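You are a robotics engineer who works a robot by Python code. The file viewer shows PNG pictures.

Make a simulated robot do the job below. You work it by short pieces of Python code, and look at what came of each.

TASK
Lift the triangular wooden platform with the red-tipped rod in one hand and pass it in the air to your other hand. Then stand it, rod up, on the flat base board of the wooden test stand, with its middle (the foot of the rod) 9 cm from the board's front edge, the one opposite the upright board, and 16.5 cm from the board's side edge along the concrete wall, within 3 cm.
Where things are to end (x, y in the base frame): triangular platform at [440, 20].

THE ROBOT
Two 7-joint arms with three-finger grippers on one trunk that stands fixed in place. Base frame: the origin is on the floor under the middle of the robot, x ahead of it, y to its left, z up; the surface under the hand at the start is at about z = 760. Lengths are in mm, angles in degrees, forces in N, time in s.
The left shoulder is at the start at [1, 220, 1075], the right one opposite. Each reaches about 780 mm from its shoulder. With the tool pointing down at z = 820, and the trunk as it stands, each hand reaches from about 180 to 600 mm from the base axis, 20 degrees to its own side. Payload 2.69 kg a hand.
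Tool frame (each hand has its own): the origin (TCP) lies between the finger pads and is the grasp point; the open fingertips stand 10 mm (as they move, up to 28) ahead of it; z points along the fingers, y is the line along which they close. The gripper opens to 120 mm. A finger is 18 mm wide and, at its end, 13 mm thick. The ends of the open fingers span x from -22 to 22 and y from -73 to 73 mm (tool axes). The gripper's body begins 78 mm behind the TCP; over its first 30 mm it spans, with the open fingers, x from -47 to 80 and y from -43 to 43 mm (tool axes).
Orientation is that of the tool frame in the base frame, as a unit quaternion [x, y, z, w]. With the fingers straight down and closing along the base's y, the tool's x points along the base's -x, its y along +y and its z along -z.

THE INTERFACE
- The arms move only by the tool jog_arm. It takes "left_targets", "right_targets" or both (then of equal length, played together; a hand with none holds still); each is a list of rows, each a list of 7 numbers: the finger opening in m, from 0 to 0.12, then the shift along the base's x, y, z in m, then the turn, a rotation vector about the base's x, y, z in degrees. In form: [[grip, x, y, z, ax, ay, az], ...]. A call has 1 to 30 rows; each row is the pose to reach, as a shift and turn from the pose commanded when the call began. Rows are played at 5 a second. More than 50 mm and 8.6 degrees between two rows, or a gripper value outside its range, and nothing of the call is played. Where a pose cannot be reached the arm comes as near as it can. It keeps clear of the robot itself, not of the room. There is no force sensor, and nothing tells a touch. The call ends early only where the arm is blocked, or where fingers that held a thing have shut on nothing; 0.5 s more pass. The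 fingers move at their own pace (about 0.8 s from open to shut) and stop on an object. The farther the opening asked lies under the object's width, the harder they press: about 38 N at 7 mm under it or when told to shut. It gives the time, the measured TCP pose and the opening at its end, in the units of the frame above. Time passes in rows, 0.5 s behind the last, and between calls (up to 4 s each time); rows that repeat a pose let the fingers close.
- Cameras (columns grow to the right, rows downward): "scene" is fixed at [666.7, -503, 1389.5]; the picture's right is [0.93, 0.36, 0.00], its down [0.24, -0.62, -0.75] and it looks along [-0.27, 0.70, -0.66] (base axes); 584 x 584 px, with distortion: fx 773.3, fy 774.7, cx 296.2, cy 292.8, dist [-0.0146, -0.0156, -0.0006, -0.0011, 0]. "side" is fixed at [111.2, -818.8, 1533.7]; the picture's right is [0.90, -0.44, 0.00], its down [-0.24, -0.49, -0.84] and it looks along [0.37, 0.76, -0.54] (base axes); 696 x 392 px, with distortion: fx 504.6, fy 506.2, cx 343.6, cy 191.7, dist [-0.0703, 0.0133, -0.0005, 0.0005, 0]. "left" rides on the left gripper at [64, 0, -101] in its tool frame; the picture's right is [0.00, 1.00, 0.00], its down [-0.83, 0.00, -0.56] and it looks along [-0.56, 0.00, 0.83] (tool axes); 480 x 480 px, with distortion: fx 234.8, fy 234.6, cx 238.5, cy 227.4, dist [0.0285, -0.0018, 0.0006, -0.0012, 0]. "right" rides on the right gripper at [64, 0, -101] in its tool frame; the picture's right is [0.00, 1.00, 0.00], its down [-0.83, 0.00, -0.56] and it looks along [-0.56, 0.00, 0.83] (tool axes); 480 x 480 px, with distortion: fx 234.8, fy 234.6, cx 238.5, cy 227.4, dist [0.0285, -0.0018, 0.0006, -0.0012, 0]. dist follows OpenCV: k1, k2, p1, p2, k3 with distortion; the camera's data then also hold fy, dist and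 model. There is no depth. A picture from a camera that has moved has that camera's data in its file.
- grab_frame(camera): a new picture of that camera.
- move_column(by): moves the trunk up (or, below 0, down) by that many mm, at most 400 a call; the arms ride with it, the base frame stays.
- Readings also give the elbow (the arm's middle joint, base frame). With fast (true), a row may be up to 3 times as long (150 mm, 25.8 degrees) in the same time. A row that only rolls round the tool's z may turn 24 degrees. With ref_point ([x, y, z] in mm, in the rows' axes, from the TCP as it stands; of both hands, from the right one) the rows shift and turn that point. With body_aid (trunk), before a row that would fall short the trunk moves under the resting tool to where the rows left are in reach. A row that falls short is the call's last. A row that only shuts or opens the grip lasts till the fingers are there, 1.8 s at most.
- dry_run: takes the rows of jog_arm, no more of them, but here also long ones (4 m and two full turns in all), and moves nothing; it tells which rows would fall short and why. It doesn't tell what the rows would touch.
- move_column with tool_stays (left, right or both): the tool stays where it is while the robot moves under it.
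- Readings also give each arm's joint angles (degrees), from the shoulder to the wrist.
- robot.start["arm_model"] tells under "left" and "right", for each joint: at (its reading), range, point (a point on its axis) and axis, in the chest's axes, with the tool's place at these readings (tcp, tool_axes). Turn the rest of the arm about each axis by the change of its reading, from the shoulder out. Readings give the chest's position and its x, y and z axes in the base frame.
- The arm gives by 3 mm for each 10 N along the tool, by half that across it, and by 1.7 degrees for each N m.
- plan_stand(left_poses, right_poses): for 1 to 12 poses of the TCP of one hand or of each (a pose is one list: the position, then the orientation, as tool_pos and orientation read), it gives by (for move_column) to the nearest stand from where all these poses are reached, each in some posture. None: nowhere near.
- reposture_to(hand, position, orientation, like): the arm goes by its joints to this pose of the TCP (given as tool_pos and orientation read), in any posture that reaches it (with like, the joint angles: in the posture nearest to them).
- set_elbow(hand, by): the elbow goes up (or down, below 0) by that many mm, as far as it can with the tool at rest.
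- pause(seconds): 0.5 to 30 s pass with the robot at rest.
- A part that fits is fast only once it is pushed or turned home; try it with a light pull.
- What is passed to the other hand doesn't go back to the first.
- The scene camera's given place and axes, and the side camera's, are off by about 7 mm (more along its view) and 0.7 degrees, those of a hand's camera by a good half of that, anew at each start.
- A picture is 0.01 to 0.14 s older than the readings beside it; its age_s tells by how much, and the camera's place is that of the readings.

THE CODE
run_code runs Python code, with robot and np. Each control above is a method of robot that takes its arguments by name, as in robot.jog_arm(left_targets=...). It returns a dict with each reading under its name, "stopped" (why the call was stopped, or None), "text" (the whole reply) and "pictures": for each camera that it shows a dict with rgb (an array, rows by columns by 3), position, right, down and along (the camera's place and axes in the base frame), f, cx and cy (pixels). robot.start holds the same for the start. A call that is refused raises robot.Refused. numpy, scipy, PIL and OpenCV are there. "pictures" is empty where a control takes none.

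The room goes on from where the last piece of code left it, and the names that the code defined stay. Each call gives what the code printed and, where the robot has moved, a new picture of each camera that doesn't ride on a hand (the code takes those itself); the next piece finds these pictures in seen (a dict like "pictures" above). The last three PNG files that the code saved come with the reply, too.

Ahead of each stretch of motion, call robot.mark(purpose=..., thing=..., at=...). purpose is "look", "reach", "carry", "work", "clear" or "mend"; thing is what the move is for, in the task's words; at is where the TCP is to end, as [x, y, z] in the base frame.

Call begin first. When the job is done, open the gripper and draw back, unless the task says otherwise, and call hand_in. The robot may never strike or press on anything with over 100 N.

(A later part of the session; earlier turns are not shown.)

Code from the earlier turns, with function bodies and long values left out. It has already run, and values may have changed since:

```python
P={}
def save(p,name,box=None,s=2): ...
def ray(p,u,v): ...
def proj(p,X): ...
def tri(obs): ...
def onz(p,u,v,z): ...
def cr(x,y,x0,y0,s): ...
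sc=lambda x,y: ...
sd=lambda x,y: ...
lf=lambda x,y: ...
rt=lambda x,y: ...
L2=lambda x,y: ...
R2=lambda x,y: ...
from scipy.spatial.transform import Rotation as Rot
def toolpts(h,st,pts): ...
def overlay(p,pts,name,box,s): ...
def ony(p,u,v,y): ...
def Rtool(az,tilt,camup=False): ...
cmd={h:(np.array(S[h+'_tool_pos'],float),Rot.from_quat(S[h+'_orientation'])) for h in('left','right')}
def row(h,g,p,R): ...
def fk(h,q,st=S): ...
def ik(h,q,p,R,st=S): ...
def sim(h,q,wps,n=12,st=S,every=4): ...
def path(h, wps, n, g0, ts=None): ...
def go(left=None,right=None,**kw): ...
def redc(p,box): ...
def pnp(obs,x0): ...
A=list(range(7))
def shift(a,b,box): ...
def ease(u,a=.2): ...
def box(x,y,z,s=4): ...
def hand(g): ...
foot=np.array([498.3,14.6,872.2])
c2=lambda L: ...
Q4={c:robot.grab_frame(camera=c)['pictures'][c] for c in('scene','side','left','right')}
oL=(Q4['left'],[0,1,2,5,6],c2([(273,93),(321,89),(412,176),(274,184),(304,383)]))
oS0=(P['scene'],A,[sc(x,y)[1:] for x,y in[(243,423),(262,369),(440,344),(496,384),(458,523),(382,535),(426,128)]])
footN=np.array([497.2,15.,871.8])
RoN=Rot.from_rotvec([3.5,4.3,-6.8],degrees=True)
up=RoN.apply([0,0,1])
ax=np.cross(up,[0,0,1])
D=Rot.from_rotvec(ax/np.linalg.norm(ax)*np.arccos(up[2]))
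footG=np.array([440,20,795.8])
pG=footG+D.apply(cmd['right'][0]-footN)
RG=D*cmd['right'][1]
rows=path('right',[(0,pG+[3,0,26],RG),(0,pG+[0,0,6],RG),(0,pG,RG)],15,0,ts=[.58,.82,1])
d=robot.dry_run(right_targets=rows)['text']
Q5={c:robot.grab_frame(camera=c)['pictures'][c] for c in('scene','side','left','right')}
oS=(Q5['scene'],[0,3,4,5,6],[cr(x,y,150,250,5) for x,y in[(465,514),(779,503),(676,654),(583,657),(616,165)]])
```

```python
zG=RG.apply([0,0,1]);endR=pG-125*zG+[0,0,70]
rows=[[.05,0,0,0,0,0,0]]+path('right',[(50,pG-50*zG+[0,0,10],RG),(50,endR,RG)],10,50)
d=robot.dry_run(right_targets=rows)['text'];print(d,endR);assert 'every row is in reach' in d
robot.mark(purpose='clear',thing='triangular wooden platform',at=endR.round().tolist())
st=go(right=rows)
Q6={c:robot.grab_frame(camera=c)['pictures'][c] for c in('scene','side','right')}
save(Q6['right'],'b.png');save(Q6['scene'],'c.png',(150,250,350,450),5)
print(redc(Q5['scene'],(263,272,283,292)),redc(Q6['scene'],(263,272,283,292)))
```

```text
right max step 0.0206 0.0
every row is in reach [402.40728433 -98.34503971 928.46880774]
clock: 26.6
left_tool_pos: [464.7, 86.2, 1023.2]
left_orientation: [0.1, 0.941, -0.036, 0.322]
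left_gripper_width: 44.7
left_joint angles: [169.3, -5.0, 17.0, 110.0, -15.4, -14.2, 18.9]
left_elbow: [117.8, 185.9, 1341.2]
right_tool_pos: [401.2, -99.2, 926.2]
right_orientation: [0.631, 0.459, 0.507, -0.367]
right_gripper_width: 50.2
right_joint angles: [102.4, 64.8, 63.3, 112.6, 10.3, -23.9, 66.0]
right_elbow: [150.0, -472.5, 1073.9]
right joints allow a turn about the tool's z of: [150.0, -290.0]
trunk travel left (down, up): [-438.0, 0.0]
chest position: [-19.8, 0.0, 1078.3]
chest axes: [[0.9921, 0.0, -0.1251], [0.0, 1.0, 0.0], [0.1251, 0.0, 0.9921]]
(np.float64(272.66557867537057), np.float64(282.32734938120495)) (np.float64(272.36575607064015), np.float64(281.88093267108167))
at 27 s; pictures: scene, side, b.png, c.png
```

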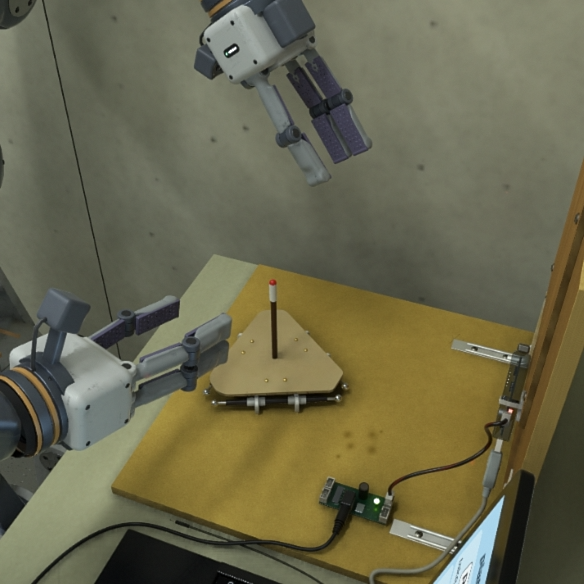

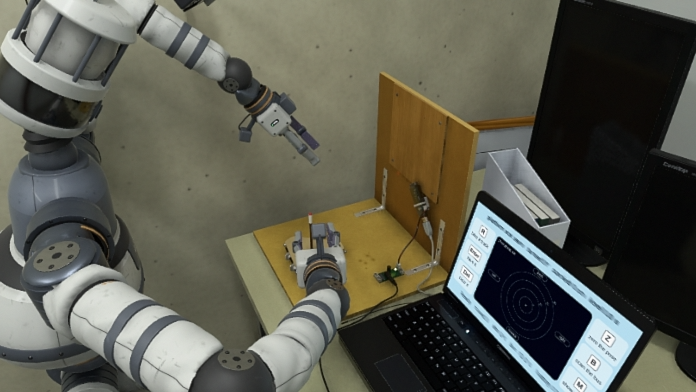

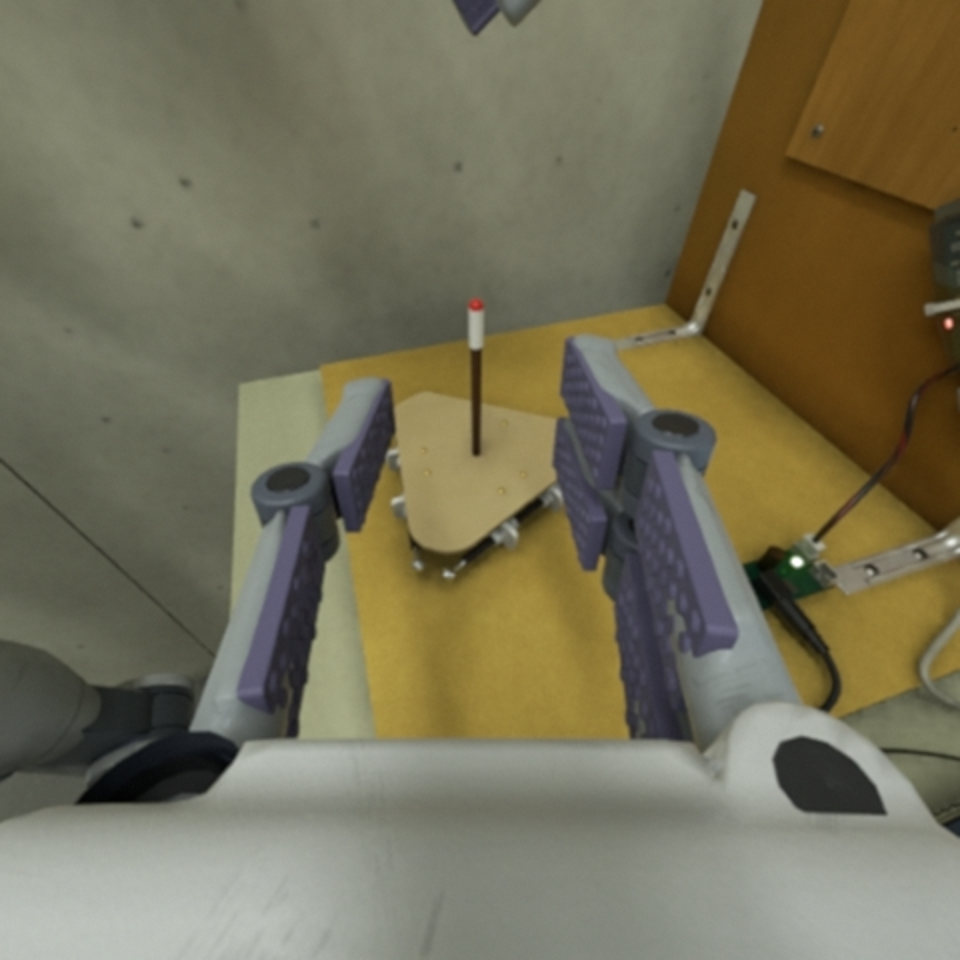

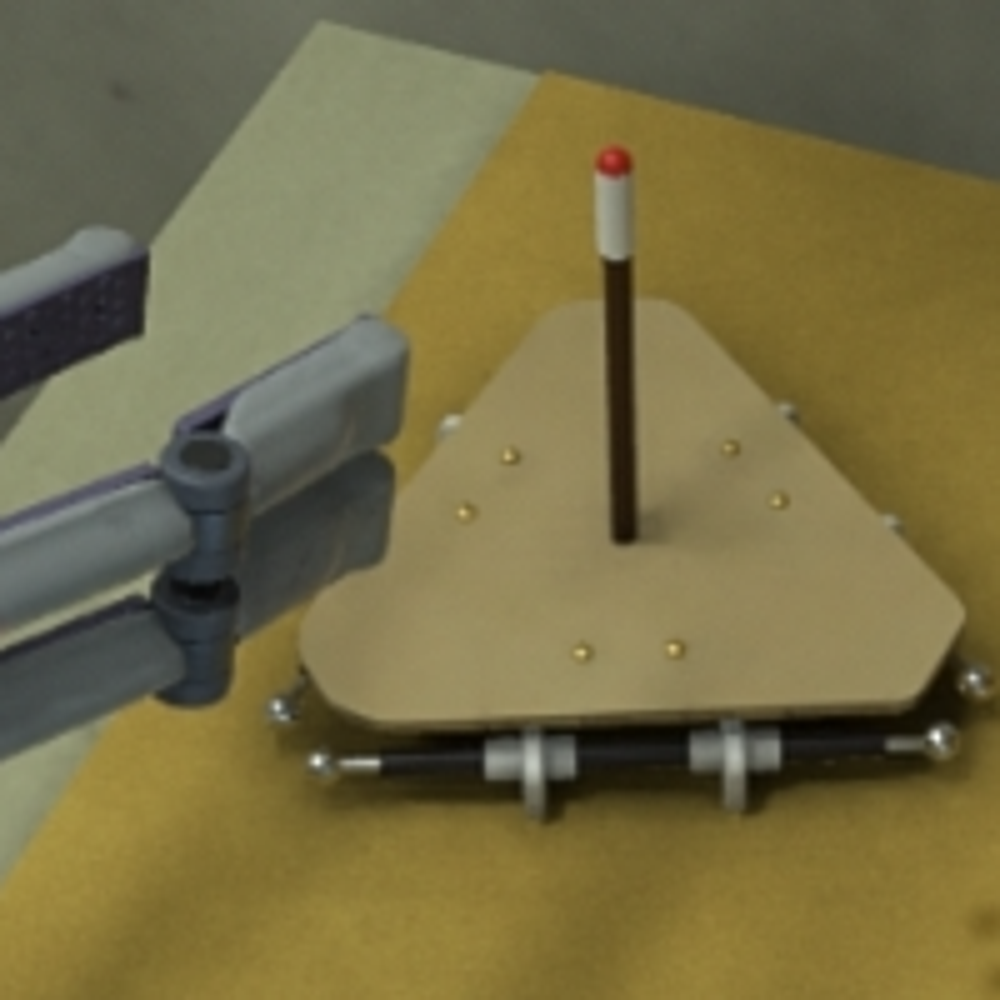

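```python
f=onz(Q6['scene'],*cr(624,537,150,250,5),795.6);c=onz(Q6['scene'],*cr(546,71,150,250,5),769.5)
print(f,c,'from front',f[0]-c[0],'from wall side',c[1]-f[1])
```

```text
[440.8  21.7 795.6] [350.9 188.5 769.5] from front 89.90000000000003 from wall side 166.8
at 27 s; pictures: none, as the robot has not moved
```

Request:
hand_in()

```text
Handed in.
```

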